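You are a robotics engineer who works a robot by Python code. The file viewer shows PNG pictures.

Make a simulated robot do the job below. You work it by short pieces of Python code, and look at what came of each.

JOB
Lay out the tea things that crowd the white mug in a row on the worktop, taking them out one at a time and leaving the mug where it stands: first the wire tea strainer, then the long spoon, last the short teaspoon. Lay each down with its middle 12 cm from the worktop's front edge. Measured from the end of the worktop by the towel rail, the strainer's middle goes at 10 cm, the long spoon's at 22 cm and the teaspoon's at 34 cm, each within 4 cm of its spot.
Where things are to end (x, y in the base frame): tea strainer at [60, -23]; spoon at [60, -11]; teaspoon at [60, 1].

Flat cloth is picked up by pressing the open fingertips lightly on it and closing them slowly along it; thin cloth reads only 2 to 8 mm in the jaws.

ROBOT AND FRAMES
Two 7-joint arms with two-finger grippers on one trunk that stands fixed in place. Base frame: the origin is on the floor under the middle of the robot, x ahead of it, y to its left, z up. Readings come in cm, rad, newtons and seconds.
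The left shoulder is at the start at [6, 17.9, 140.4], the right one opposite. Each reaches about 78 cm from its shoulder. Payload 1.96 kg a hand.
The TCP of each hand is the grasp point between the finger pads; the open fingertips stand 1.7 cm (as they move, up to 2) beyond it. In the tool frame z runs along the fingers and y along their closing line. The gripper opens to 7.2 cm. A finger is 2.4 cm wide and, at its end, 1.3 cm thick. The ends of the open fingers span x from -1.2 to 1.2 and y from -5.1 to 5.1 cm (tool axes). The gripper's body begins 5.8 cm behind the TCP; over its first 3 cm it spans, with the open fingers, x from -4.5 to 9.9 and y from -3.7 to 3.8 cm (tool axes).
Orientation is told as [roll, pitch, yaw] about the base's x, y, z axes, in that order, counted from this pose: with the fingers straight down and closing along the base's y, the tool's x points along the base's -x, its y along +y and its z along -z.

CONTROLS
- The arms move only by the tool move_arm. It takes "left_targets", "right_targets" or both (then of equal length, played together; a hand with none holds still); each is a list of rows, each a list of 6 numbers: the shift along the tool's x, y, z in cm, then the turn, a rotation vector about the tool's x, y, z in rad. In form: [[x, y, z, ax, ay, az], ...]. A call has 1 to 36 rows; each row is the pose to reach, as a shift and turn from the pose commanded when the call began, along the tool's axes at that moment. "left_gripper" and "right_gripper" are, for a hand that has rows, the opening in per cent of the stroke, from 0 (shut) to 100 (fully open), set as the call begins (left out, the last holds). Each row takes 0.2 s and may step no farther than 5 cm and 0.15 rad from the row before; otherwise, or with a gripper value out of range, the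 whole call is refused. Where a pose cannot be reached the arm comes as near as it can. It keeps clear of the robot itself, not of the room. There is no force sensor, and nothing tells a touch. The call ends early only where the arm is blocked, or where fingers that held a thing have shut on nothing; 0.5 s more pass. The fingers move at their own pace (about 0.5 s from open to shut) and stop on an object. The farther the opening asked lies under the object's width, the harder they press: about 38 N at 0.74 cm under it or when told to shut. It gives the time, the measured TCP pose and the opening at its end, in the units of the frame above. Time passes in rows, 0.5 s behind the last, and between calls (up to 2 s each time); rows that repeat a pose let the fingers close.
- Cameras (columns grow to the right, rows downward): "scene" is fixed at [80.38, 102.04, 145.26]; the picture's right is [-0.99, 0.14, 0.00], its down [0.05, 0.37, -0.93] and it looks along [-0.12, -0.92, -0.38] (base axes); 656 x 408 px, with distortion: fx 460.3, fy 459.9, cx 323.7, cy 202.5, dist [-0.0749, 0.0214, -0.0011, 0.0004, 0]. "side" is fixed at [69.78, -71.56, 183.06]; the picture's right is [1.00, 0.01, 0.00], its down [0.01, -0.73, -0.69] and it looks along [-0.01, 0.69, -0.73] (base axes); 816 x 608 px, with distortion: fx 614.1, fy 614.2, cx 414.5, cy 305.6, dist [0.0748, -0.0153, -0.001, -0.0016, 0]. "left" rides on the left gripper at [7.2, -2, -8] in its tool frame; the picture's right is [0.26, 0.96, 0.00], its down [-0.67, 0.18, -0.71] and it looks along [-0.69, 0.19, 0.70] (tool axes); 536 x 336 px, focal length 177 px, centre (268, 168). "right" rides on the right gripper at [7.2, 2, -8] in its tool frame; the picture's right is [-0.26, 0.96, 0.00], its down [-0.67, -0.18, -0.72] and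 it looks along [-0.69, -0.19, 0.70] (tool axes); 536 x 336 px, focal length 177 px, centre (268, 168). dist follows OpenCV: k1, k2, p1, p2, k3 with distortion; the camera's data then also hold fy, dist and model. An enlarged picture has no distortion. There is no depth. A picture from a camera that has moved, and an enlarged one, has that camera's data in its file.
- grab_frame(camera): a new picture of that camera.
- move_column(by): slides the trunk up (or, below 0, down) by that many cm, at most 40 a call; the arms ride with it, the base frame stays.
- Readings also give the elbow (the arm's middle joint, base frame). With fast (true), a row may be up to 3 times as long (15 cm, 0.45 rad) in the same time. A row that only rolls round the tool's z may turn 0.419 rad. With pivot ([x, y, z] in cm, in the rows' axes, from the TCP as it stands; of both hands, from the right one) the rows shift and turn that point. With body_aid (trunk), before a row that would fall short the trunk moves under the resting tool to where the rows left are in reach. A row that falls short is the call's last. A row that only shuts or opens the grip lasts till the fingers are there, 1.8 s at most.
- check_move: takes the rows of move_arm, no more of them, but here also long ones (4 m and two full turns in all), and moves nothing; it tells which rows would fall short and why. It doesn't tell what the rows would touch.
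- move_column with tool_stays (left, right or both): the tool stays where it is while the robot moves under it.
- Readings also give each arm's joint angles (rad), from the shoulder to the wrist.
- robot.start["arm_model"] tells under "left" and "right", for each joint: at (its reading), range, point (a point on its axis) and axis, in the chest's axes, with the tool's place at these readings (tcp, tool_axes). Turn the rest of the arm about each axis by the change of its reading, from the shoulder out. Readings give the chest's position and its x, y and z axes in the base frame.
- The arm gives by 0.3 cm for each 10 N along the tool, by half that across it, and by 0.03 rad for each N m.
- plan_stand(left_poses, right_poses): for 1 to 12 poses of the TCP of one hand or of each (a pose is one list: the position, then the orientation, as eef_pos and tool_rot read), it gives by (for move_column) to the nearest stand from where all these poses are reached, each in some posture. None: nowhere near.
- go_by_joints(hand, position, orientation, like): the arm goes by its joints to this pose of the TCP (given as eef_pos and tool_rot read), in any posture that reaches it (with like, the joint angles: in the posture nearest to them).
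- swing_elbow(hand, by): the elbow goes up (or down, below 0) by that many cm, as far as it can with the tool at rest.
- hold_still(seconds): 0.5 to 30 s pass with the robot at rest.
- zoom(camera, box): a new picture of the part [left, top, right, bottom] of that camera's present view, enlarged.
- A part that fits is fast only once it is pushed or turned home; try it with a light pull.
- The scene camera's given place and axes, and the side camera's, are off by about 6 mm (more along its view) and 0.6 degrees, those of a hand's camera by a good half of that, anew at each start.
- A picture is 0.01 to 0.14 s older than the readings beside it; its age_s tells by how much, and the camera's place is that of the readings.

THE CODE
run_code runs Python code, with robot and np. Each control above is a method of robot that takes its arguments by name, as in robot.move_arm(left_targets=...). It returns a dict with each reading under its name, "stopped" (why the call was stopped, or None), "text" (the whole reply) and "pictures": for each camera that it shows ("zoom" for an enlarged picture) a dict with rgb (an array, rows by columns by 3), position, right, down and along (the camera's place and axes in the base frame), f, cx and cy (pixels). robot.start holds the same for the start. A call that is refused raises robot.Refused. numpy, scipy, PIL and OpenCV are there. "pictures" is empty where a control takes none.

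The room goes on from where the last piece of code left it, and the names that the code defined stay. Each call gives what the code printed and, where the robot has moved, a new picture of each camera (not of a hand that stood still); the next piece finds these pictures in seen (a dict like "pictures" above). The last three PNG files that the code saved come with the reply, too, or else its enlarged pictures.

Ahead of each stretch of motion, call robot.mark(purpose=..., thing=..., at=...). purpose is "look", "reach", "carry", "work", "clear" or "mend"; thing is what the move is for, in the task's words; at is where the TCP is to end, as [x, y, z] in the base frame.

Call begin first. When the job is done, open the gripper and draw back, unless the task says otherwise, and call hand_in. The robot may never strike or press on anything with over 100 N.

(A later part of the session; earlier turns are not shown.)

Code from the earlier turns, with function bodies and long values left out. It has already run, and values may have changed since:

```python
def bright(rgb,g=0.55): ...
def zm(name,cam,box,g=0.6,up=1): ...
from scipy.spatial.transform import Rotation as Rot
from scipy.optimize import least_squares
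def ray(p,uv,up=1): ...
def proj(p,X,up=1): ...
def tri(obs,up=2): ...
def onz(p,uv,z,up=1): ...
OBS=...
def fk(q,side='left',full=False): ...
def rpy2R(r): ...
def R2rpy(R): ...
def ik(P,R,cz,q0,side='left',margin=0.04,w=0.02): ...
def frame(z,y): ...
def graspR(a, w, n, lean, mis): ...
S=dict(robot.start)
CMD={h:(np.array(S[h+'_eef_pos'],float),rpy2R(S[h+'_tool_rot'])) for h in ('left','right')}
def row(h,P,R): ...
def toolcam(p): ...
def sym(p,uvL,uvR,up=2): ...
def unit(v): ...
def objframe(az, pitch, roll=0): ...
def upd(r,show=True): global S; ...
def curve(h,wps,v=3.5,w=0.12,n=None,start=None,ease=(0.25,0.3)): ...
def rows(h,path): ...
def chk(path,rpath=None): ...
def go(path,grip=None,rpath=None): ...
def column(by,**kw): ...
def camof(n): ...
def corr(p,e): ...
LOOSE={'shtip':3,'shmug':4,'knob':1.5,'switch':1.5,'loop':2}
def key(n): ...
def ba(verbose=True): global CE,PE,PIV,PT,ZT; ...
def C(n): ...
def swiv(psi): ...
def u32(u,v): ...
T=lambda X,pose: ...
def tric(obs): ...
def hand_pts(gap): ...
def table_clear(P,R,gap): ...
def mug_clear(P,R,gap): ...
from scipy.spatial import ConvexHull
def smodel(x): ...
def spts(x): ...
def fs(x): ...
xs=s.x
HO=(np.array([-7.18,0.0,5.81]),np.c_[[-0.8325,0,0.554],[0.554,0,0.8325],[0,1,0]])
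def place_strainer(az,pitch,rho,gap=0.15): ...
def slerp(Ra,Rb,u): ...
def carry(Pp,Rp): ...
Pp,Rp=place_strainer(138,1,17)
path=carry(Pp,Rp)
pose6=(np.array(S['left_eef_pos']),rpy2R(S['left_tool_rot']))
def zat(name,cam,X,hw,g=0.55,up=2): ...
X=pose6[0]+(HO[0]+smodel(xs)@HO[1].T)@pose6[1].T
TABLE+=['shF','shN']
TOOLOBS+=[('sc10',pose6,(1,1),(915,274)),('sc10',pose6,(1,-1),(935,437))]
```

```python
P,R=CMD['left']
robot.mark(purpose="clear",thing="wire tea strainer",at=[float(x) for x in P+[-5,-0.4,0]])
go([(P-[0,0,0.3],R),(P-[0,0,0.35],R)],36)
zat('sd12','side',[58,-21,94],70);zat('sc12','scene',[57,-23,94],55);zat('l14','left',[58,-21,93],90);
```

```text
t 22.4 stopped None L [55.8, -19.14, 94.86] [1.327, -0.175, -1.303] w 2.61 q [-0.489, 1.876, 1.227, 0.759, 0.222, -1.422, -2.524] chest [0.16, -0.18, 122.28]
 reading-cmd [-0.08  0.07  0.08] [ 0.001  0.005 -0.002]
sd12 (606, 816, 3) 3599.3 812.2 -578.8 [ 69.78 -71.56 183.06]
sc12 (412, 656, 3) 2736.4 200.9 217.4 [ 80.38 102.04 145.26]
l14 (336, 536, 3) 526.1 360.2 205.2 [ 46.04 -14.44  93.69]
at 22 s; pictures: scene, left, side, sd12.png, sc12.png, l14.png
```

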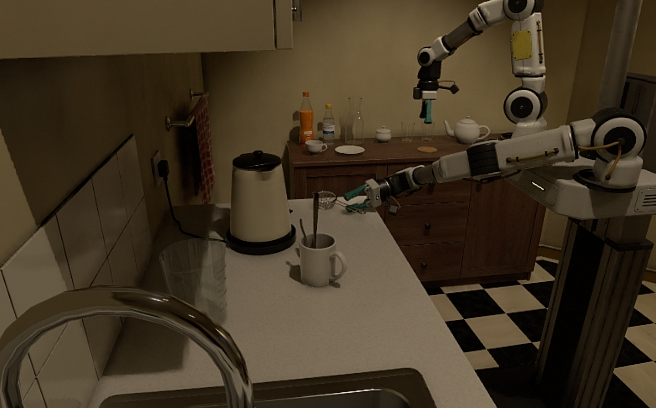

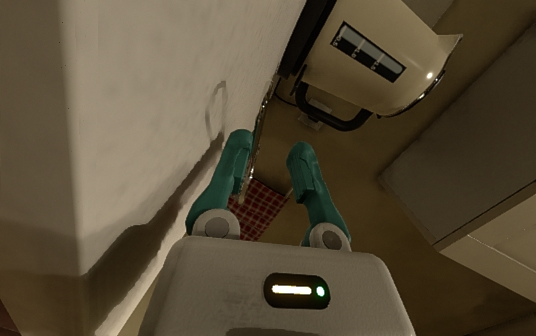

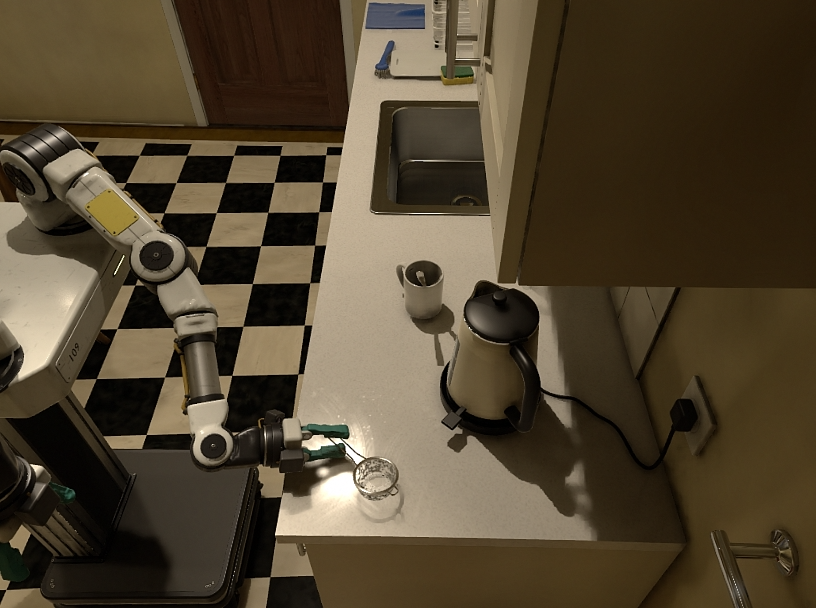

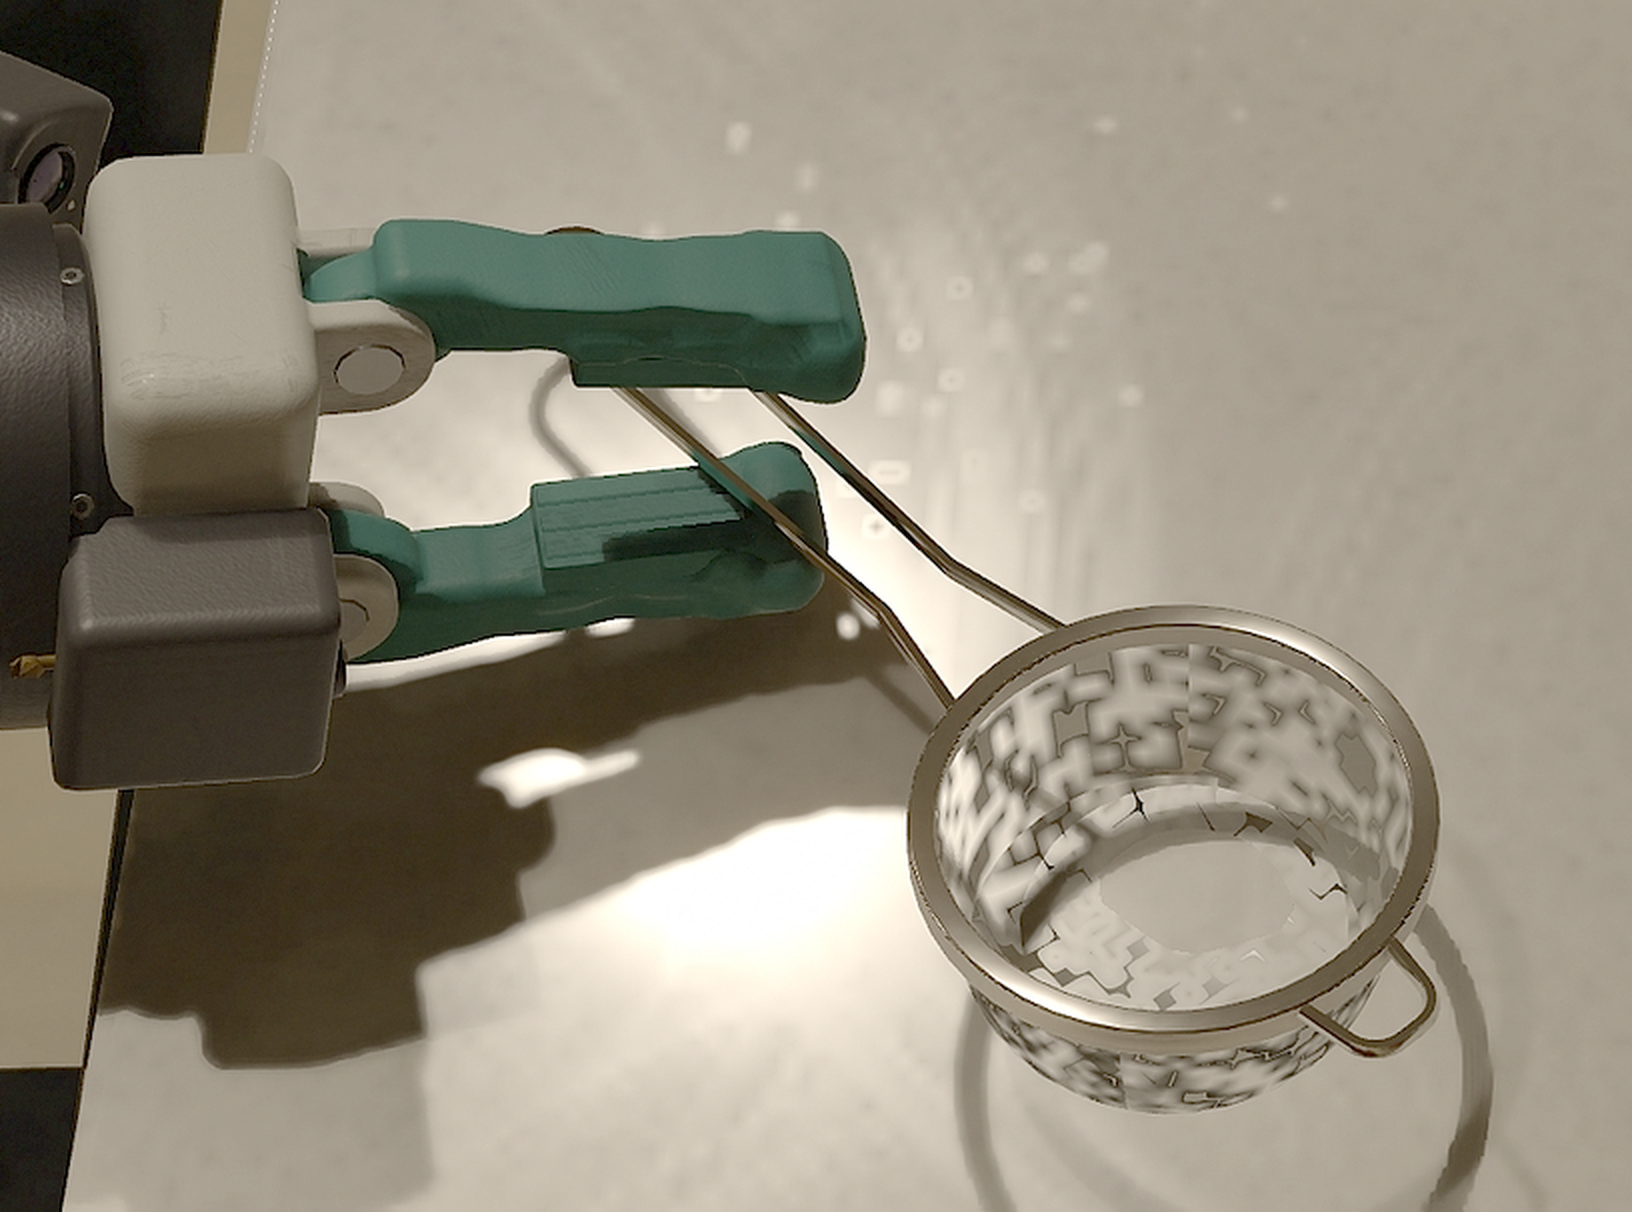

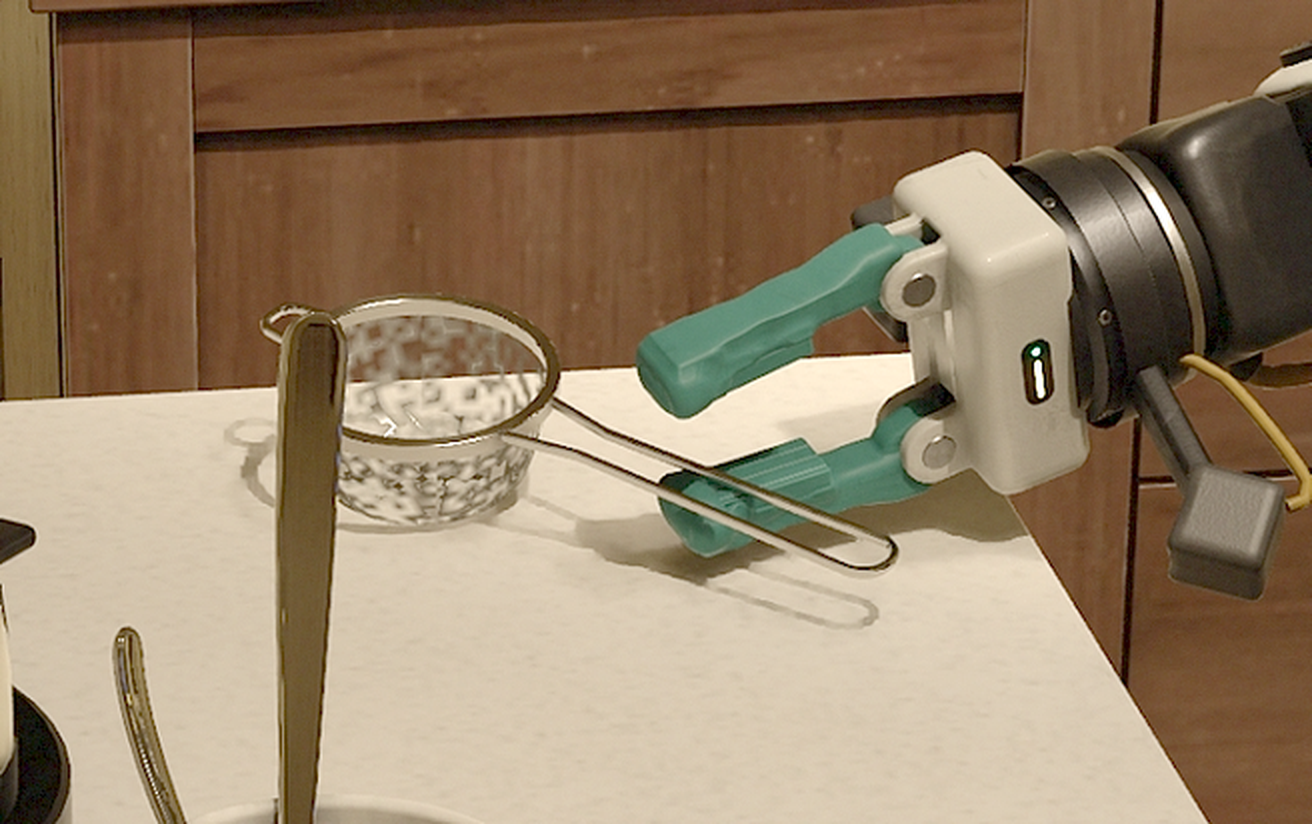

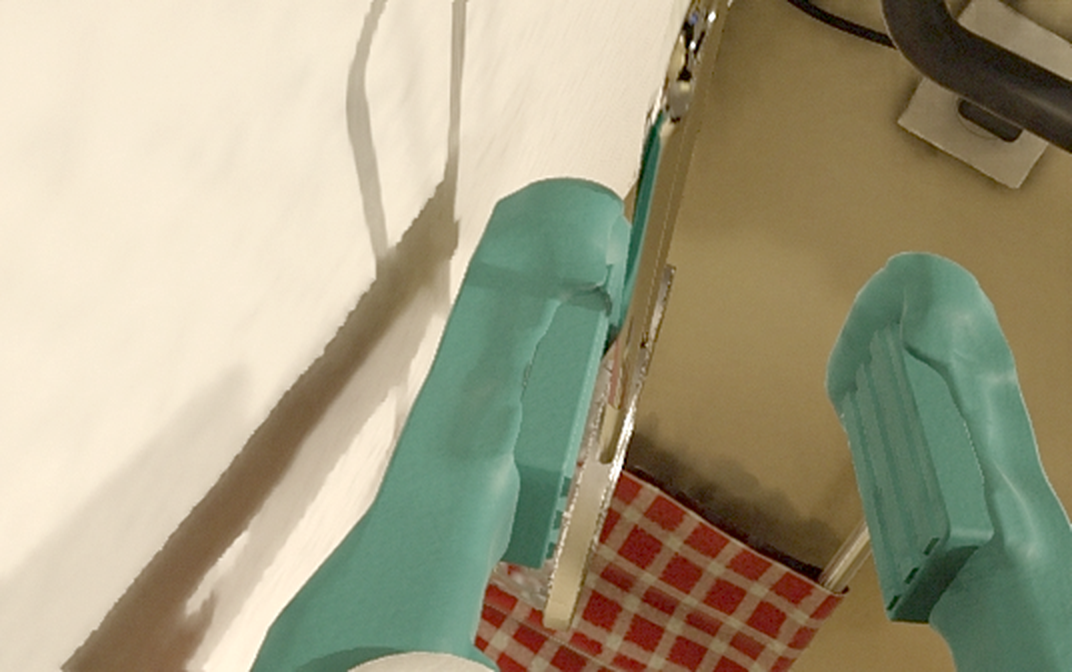

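```python
ZT=91.0
def on_curve(nA,uvA,nB,polyB,rng):
    o,d=ray(C(nA),uvA,2);t=np.linspace(*rng,3000);X=o+t[:,None]*d;uv=proj(C(nB),X,2);pb=np.array(polyB,float)
    e=np.abs(uv[:,0]-np.interp(uv[:,1],pb[:,1],pb[:,0]));i=e.argmin();return X[i],uv[i]
cl=[(709,45),(707,80),(702.5,200),(697,350),(693,530),(690,660),(685,712)]
SP=[]
for uv in [(258,624),(256,580),(260,540),(270,505),(285,468),(300,430),(312,395)]:
    X,u=on_curve('r1',uv,'sc11',cl,(45,70));SP.append(X);print(X.round(2),u.round(),proj(C('sd11'),X,2).round(),proj(C('l1'),X,2).round(),proj(C('l12'),X,2).round())
SP=np.array(SP);sl=np.r_[0,np.cumsum(np.linalg.norm(np.diff(SP,axis=0),axis=1))];print(sl.round(1))
pf=[np.polyfit(sl,SP[:,i],3) for i in range(3)]
Gs=np.array([np.polyval(p,3.5) for p in pf]);a_l=unit([np.polyval(np.polyder(p),3.5) for p in pf])
v=unit(Gs-C('r1')['position']);w_l=unit(v-a_l*(v@a_l));print(Gs,a_l,w_l)
# width direction from the shoulders of the tip
A,_=tric({'sc11':(741,75),'sd11':(675,482)});B,_=tric({'sc11':(674,72),'sd11':(820,472)});print(A,B,unit(B-A),np.linalg.norm(B-A))
# mug rim
rim={'sd11':[(420,500),(440,405),(530,297),(680,230),(830,212),(1000,243),(1150,333),(1220,430),(1238,510),(1000,765),(850,786),(700,765),(540,687)],
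     'sc11':[(504,630),(530,583),(600,545),(760,529),(860,551),(925,592),(944,635),(720,734)]}
def fr(x):
    th=np.linspace(0,2*np.pi,120,endpoint=False);r=[]
    X=np.array([[x[0]+(x[3]+0.19*np.cos(p))*np.cos(t),x[1]+(x[3]+0.19*np.cos(p))*np.sin(t),x[2]+0.19*np.sin(p)] for t in th for p in np.linspace(0,np.pi,7)])
    for n,L in rim.items():
        H=ConvexHull(proj(C(n),X,2));r+=list((np.array(L)@H.equations[:,:2].T+H.equations[:,2]).max(1))
    return r
s=least_squares(fr,[70,15.3,100.5,3.7]);RIM=s.x;print('rim',RIM.round(2),np.abs(s.fun).max())
```

```text
[ 69.18   7.08 108.73] [709.  41.] [744. 434.] [ 16. 627.] [298. 443.]
[ 69.35   7.73 107.04] [705. 137.] [764. 523.] [ 60. 577.] [274. 399.]
[ 69.52   8.48 105.46] [701. 230.] [782. 592.] [104. 534.] [252. 355.]
[ 69.69   9.33 104.05] [698. 318.] [801. 639.] [148. 499.] [232. 312.]
[ 69.88  10.36 102.52] [696. 416.] [821. 679.] [198. 464.] [211. 260.]
[ 70.07  11.46 100.89] [693. 520.] [840. 720.] [248. 429.] [186. 200.]
[70.24 12.47 99.32] [691. 621.] [858. 763.] [291. 396.] [159. 138.]
[ 0.   1.8  3.6  5.2  7.1  9.1 10.9]
[ 69.51337514   8.4520961  105.53169967] [ 0.10053103  0.48045051 -0.87124097] [ 0.99489609 -0.04090787  0.09224052]
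[ 68.57568308   7.18918765 108.05162253] [ 69.84754619   7.19701538 108.18430464] [0.99458394 0.0061212  0.10375605] 1.2787891127917577
rim [ 69.93  15.04 100.42   3.75] 9.499447576478417
at 22 s; pictures: none, as the robot has not moved
```

```python
MUG=RIM[:2]
def flatR(a,w,lam,sgn):
    lam=np.radians(lam);return frame(w*np.cos(lam)+a*np.sin(lam),sgn*np.cross(a,w))
P,R=CMD['left']
for sgn in (1,-1):
    Rg=flatR(a_l,w_l,33,sgn);Pg=Gs-Rg[:,2]*1.05;Ppre=Pg-Rg[:,2]*3.0
    back=[(P+[-0.5,0,-0.2],R),(P+[-1.6,0,-0.35],R),(P+[-3.0,0,-0.35],R),(P+[-4.6,0.1,-0.35],R),(P+[-6.3,0.3,-0.3],R)]
    rest=curve('left',[([48,-17.5,96.5],slerp(R,Rg,0.02)),([49.5,-9,102.5],slerp(R,Rg,0.35)),(Ppre-Rg[:,2]*5+[0,-1.5,-0.7],slerp(R,Rg,0.92)),(Ppre,Rg)],start=back[-1],ease=(0.1,0.3),v=3.8)
    path=back+rest;print(sgn,np.linalg.norm(Rot.from_matrix(R.T@Rg).as_rotvec()),mug_clear(Pg,Rg,2.6));chk(path)
print([min(table_clear(p,r,2.6).values()) for p,r in path])
print(np.array([p for p,r in path]).round(1))
```

```text
1 2.302148816845426 {'palm': 8.4, 'box': 7.5, 'flange': 10.4, 'wrist': 14.5, 'cam': 15.7, 'f-': 4.2, 'f+': 4.2}
29 rows: every row is in reach
-1 0.8595589204748417 {'palm': 8.4, 'box': 11.2, 'flange': 10.3, 'wrist': 14.4, 'cam': 8.9, 'f-': 4.2, 'f+': 4.2}
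18 rows: every row is in reach
[0.5, 0.3, 0.3, 0.3, 0.4, 1.5, 3.9, 5.9, 7.8, 9.4, 10.9, 10.9, 11.0, 11.3, 11.5, 11.0, 10.5, 10.2]
[[ 55.4 -19.2  94.6]
 [ 54.3 -19.2  94.4]
 [ 52.9 -19.2  94.4]
 [ 51.3 -19.1  94.4]
 [ 49.6 -18.9  94.5]
 [ 48.5 -18.2  95.6]
 [ 48.1 -15.9  98. ]
 [ 48.6 -13.  100.1]
 [ 49.2 -10.  102. ]
 [ 50.3  -7.  103.6]
 [ 52.   -4.2 105.1]
 [ 54.2  -1.6 106.4]
 [ 56.6   0.8 107.5]
 [ 59.2   3.1 108.2]
 [ 61.8   5.1 108.4]
 [ 63.8   6.4 107.9]
 [ 65.2   7.2 107.4]
 [ 65.9   7.5 107.1]]
at 22 s; pictures: scene, side
```

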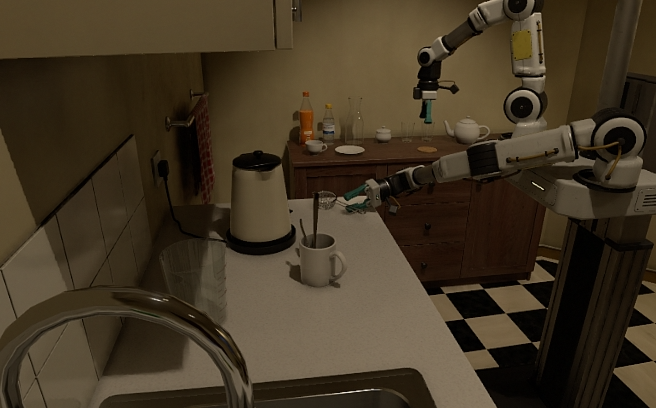

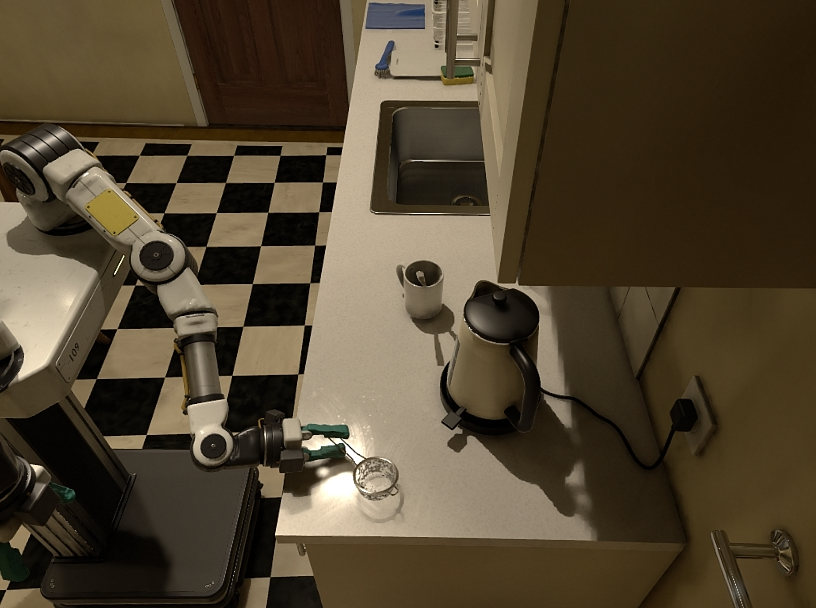

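```python
P,R=CMD['left']
Rg=flatR(a_l,w_l,33,-1);Pg=Gs-Rg[:,2]*1.05;Ppre=Pg-Rg[:,2]*3.0
back=[(P+[-0.4,0,-0.15],R),(P+[-1.3,0,-0.2],R),(P+[-2.5,0,-0.2],R),(P+[-3.9,0.1,-0.2],R),(P+[-5.4,0.2,-0.2],R),(P+[-6.8,0.3,-0.1],R),(P+[-7.8,0.5,0.4],R)]
robot.mark(purpose="clear",thing="wire tea strainer",at=[float(x) for x in back[-1][0]])
if chk(back): go(back)
zat('sd13','side',[58,-21,94],70);zat('sc13','scene',[57,-23,94],55);
```

```text
7 rows: every row is in reach
t 24.3 stopped None L [48.12, -18.63, 95.36] [1.327, -0.175, -1.303] w 2.61 q [-0.367, 1.859, 1.208, 1.187, 0.192, -1.728, -2.461] chest [0.1, -0.21, 122.41]
 reading-cmd [0.04 0.08 0.18] [ 0.001  0.005 -0.002]
sd13 (606, 816, 3) 3599.3 812.2 -578.8 [ 69.78 -71.56 183.06]
sc13 (412, 656, 3) 2736.4 200.9 217.4 [ 80.38 102.04 145.26]
at 24 s; pictures: scene, left, side, sd13.png, sc13.png
```

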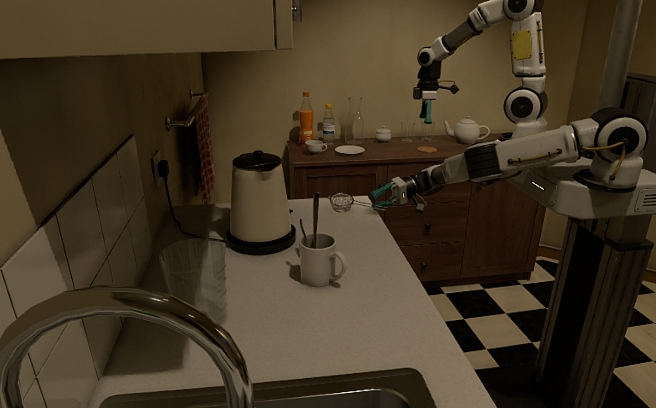

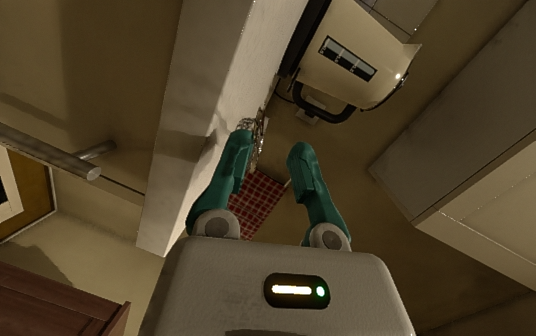

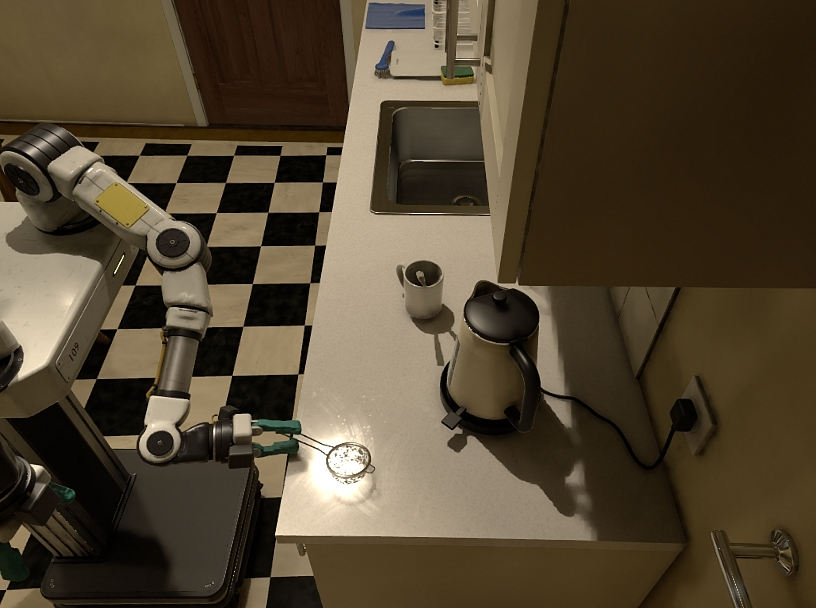

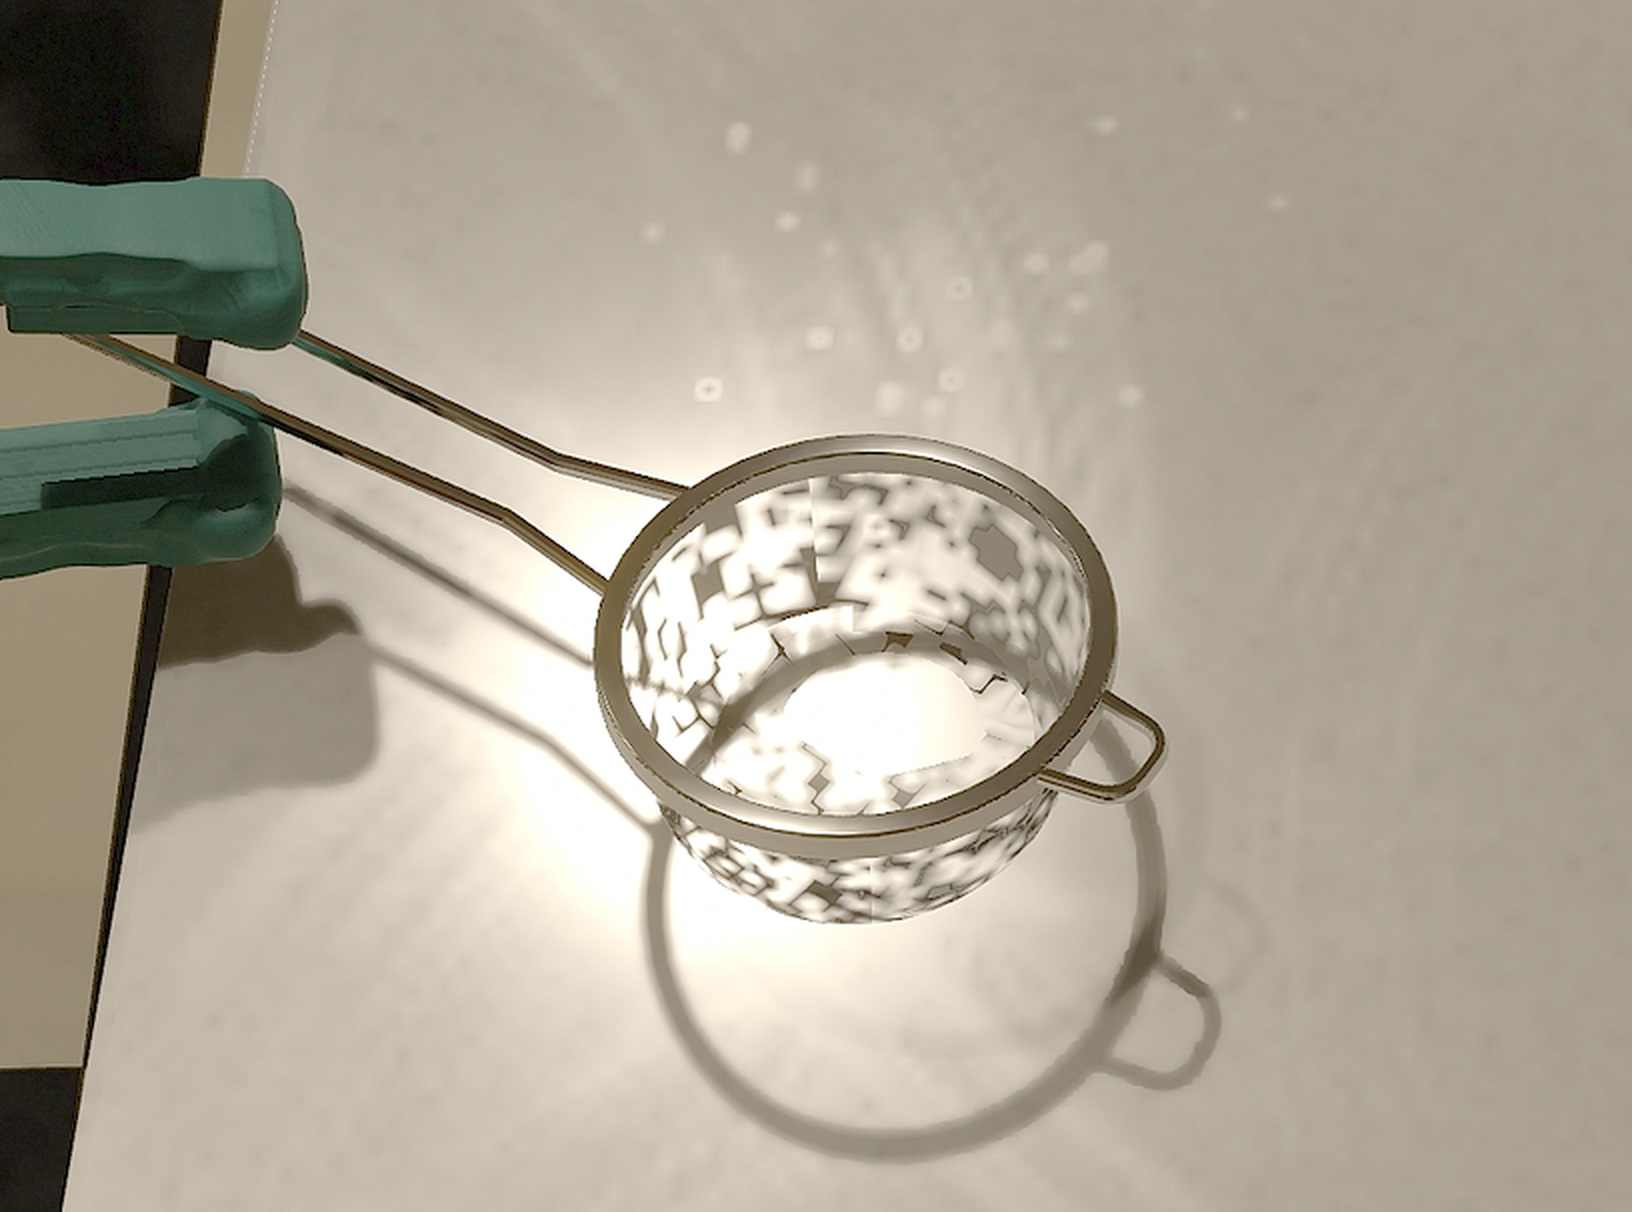

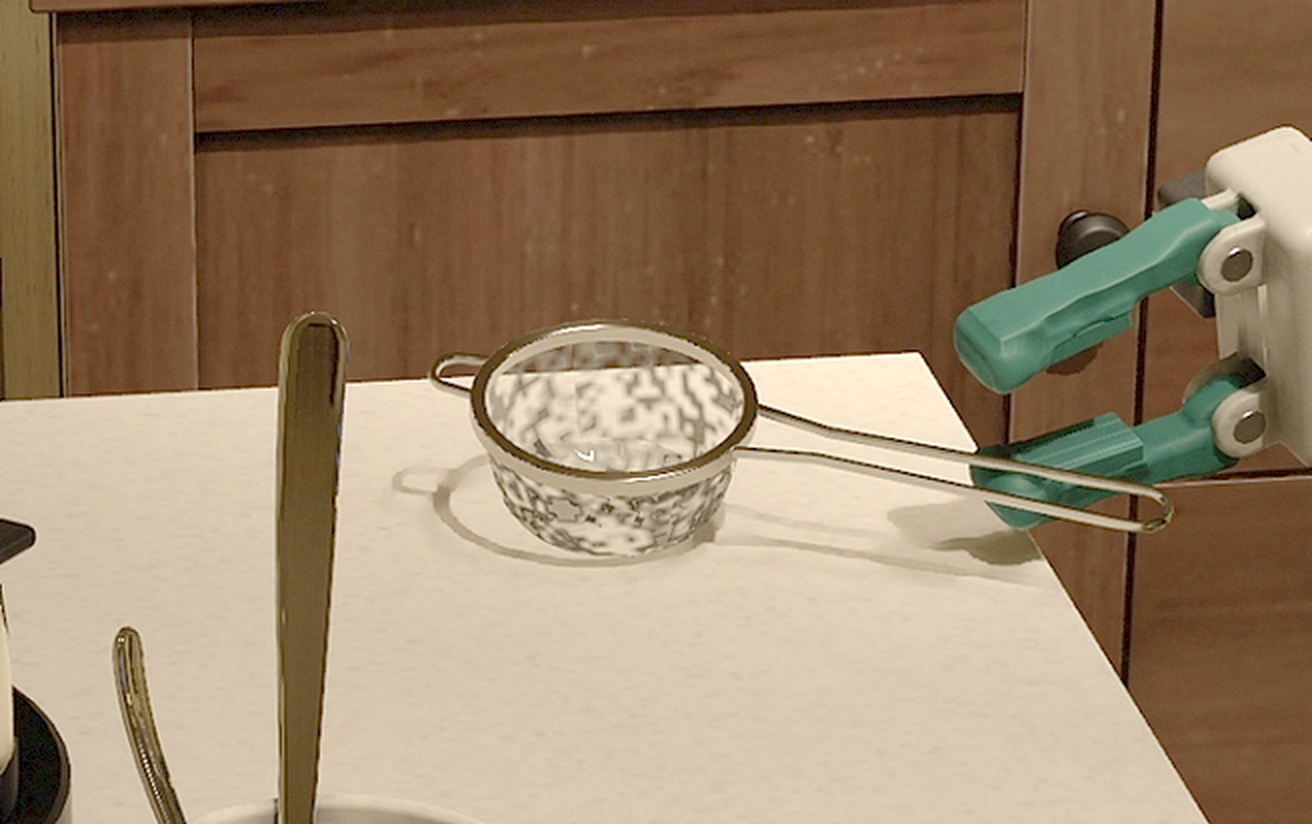

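```python
def cur(): return (np.array(S['left_eef_pos']),rpy2R(S['left_tool_rot']))
pose7=cur()
zat('l15','left',[51,-19,93.5],60);zat('r5','right',[52,-20,93.5],55)
Q={}
for k,o in {'kN':{'sd13':(507,517),'sc13':(831,433)},'kF':{'sd13':(556,461),'sc13':(815,455)},'rN':{'sd13':(606,589),'sc13':(759,410)},'rF':{'sd13':(682,495),'sc13':(738,451)},'loop':{'sd13':(1147,768),'sc13':(440,366)}}.items():
    Q[k],e=tric(o);print(k,Q[k].round(2),e,T(Q[k],pose7))
kc=(Q['kN']+Q['kF'])/2;a7=unit(Q['loop']-kc);print(a7,np.degrees(np.arctan2(-a7[1],-a7[0])),'ring',kc+a7*5.49)
for s_ in (0,2,3,4,5,6): print(s_,(kc-a7*(8.62-s_)).round(2),T(kc-a7*(8.62-s_),pose7))
print(proj(C('sc13'),kc-a7*8.62,2),proj(C('sc13'),pose7[0]+pose7[1]@PIV,2),proj(C('sc13'),pose7[0]+pose7[1]@(PIV*[1,-1,1]),2))
```

```text
l15 (336, 536, 3) 790.2 352.9 317.6 [ 38.28 -14.11  94.12]
r5 (336, 536, 3) 861.5 -467.3 306.8 [ 19.89 -39.24 122.6 ]
kN [ 53.12 -20.14  94.21] [0.0, 0.0] [-2.53 -0.5   4.68]
kF [ 53.7  -19.16  94.07] [0.03, 0.03] [-1.73 -0.31  5.47]
rN [ 54.68 -21.36  94.43] [0.01, 0.01] [-4.14 -0.28  5.84]
rF [ 55.52 -19.67  94.07] [0.02, 0.02] [-2.69 -0.08  7.09]
loop [ 62.33 -24.21  94.9 ] [0.02, 0.02] [-8.92  0.97 12.36]
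[ 0.88798084 -0.45356898  0.07592895] 152.9426503179585 ring [ 58.28215761 -22.13648889  94.55801874]
0 [ 45.75 -15.74  93.49] [ 3.69 -1.58 -1.17]
2 [ 47.53 -16.64  93.64] [ 2.34 -1.31  0.28]
3 [ 48.42 -17.1   93.71] [ 1.66 -1.17  1.  ]
4 [ 49.3  -17.55  93.79] [ 0.99 -1.03  1.73]
5 [ 50.19 -18.    93.87] [ 0.31 -0.9   2.45]
6 [ 51.08 -18.46  93.94] [-0.36 -0.76  3.18]
[1166.06647491  512.87187537] [1237.09795866  267.48900131] [1250.41038311  428.84045273]
at 24 s; pictures: l15.png, r5.png
```

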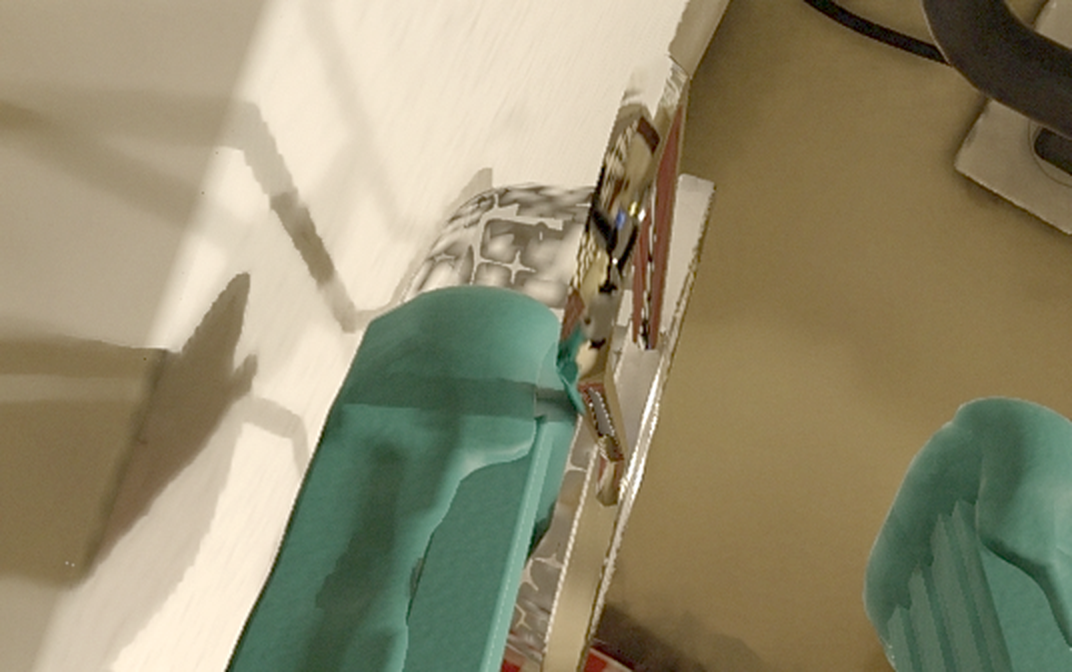

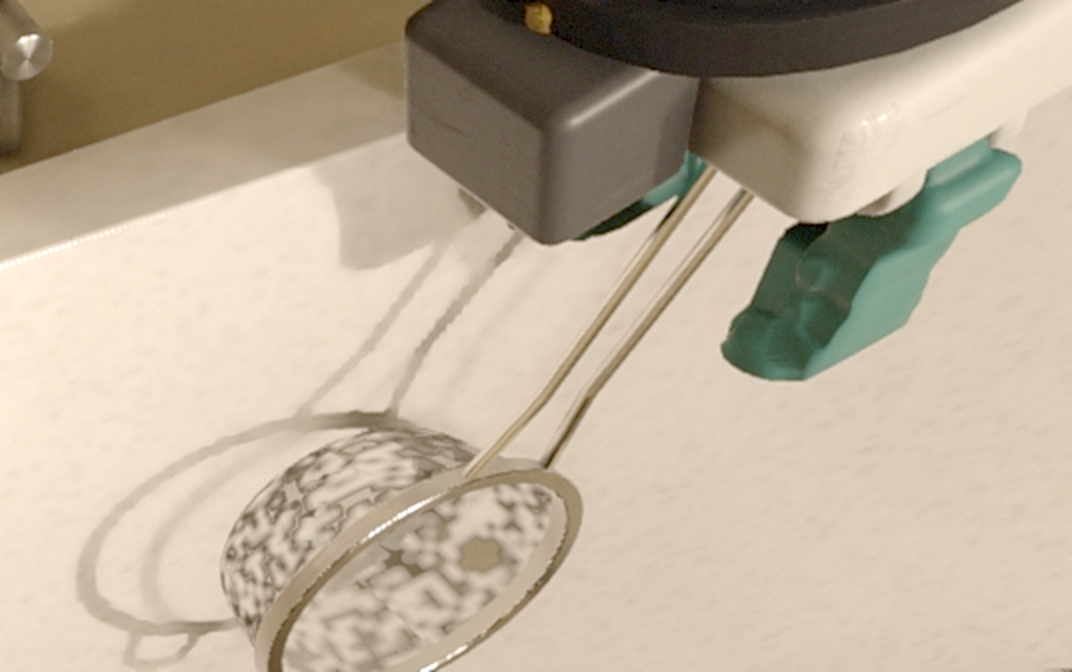

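```python
P,R=CMD['left']
a,w,n=objframe(153,16);R1=graspR(a,w,n,np.radians(17),0)
c0=np.array([0.8,-2.0,1.35]);c1=np.array([0.8,-2.3,1.35]);W0=P+R@c0;W1=W0.copy();W1[2]=ZT+1.3;W1[:2]-=w[:2]*0.2
print(W0,np.linalg.norm(Rot.from_matrix(R.T@R1).as_rotvec()))
def ease(n,e=(0.2,0.25)):
    u=np.linspace(0,1,400);vel=np.minimum(1,np.minimum(0.15+0.85*u/e[0],0.12+0.88*(1-u)/e[1]));c=np.r_[0,np.cumsum((vel[1:]+vel[:-1])/2)];return np.interp(np.arange(1,n+1)/n,u,c/c[-1])
path=[]
for u in ease(13):
    Ru=slerp(R,R1,u);v=min(1,u*2.5);path.append((W0+(W1-W0)*[u,u,v]-Ru@(c0+(c1-c0)*v),Ru))
for p,r in path: print(table_clear(p,r,3.2))
robot.mark(purpose="mend",thing="wire tea strainer",at=[float(x) for x in path[-1][0]])
if chk(path): go(path,45)
pose8=cur()
zat('sd14','side',[55,-20,94],70);zat('sc14','scene',[53,-20,94],55);zat('l16','left',[52,-19,92.5],100);
```

```text
[ 48.77925243 -18.11546692  92.80905705] 1.2965048637632235
{'palm': 6.0, 'box': 6.6, 'flange': 8.8, 'wrist': 12.9, 'cam': 9.2, 'f-': 0.8, 'f+': 5.1}
{'palm': 6.2, 'box': 6.9, 'flange': 9.0, 'wrist': 13.1, 'cam': 9.2, 'f-': 0.7, 'f+': 4.9}
{'palm': 6.5, 'box': 7.2, 'flange': 9.2, 'wrist': 13.3, 'cam': 9.3, 'f-': 0.7, 'f+': 4.6}
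{'palm': 6.8, 'box': 7.5, 'flange': 9.5, 'wrist': 13.7, 'cam': 9.3, 'f-': 0.6, 'f+': 4.3}
{'palm': 7.0, 'box': 7.8, 'flange': 9.7, 'wrist': 13.9, 'cam': 9.3, 'f-': 0.6, 'f+': 3.8}
{'palm': 7.3, 'box': 8.1, 'flange': 9.9, 'wrist': 14.3, 'cam': 9.4, 'f-': 0.5, 'f+': 3.4}
{'palm': 7.5, 'box': 8.4, 'flange': 10.2, 'wrist': 14.6, 'cam': 9.4, 'f-': 0.6, 'f+': 3.0}
{'palm': 7.6, 'box': 8.6, 'flange': 10.3, 'wrist': 14.8, 'cam': 9.4, 'f-': 0.6, 'f+': 2.5}
{'palm': 7.6, 'box': 8.8, 'flange': 10.1, 'wrist': 14.5, 'cam': 9.4, 'f-': 0.6, 'f+': 1.9}
{'palm': 7.4, 'box': 8.9, 'flange': 9.8, 'wrist': 14.1, 'cam': 9.4, 'f-': 0.6, 'f+': 1.4}
{'palm': 7.1, 'box': 8.9, 'flange': 9.5, 'wrist': 13.7, 'cam': 9.4, 'f-': 0.6, 'f+': 1.0}
{'palm': 6.7, 'box': 8.9, 'flange': 9.3, 'wrist': 13.4, 'cam': 9.4, 'f-': 0.5, 'f+': 0.7}
{'palm': 6.6, 'box': 8.9, 'flange': 9.1, 'wrist': 13.2, 'cam': 9.4, 'f-': 0.5, 'f+': 0.5}
13 rows: every row is in reach
t 27.2 stopped None L [49.77, -16.09, 93.98] [0.004, -0.58, -0.469] w 3.19 q [0.169, 2.047, 1.635, 1.539, 0.63, -1.253, -2.199] chest [0.06, -0.18, 122.21]
 reading-cmd [0.09 0.13 0.11] [ 0.001 -0.005  0.004]
sd14 (606, 816, 3) 3601.4 916.9 -544.1 [ 69.78 -71.56 183.06]
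sc14 (412, 656, 3) 2736.3 111.2 199.6 [ 80.38 102.04 145.26]
l16 (336, 536, 3) 474.1 337.7 222.9 [ 39.38 -13.07  96.77]
at 27 s; pictures: scene, left, side, sd14.png, sc14.png, l16.png
```

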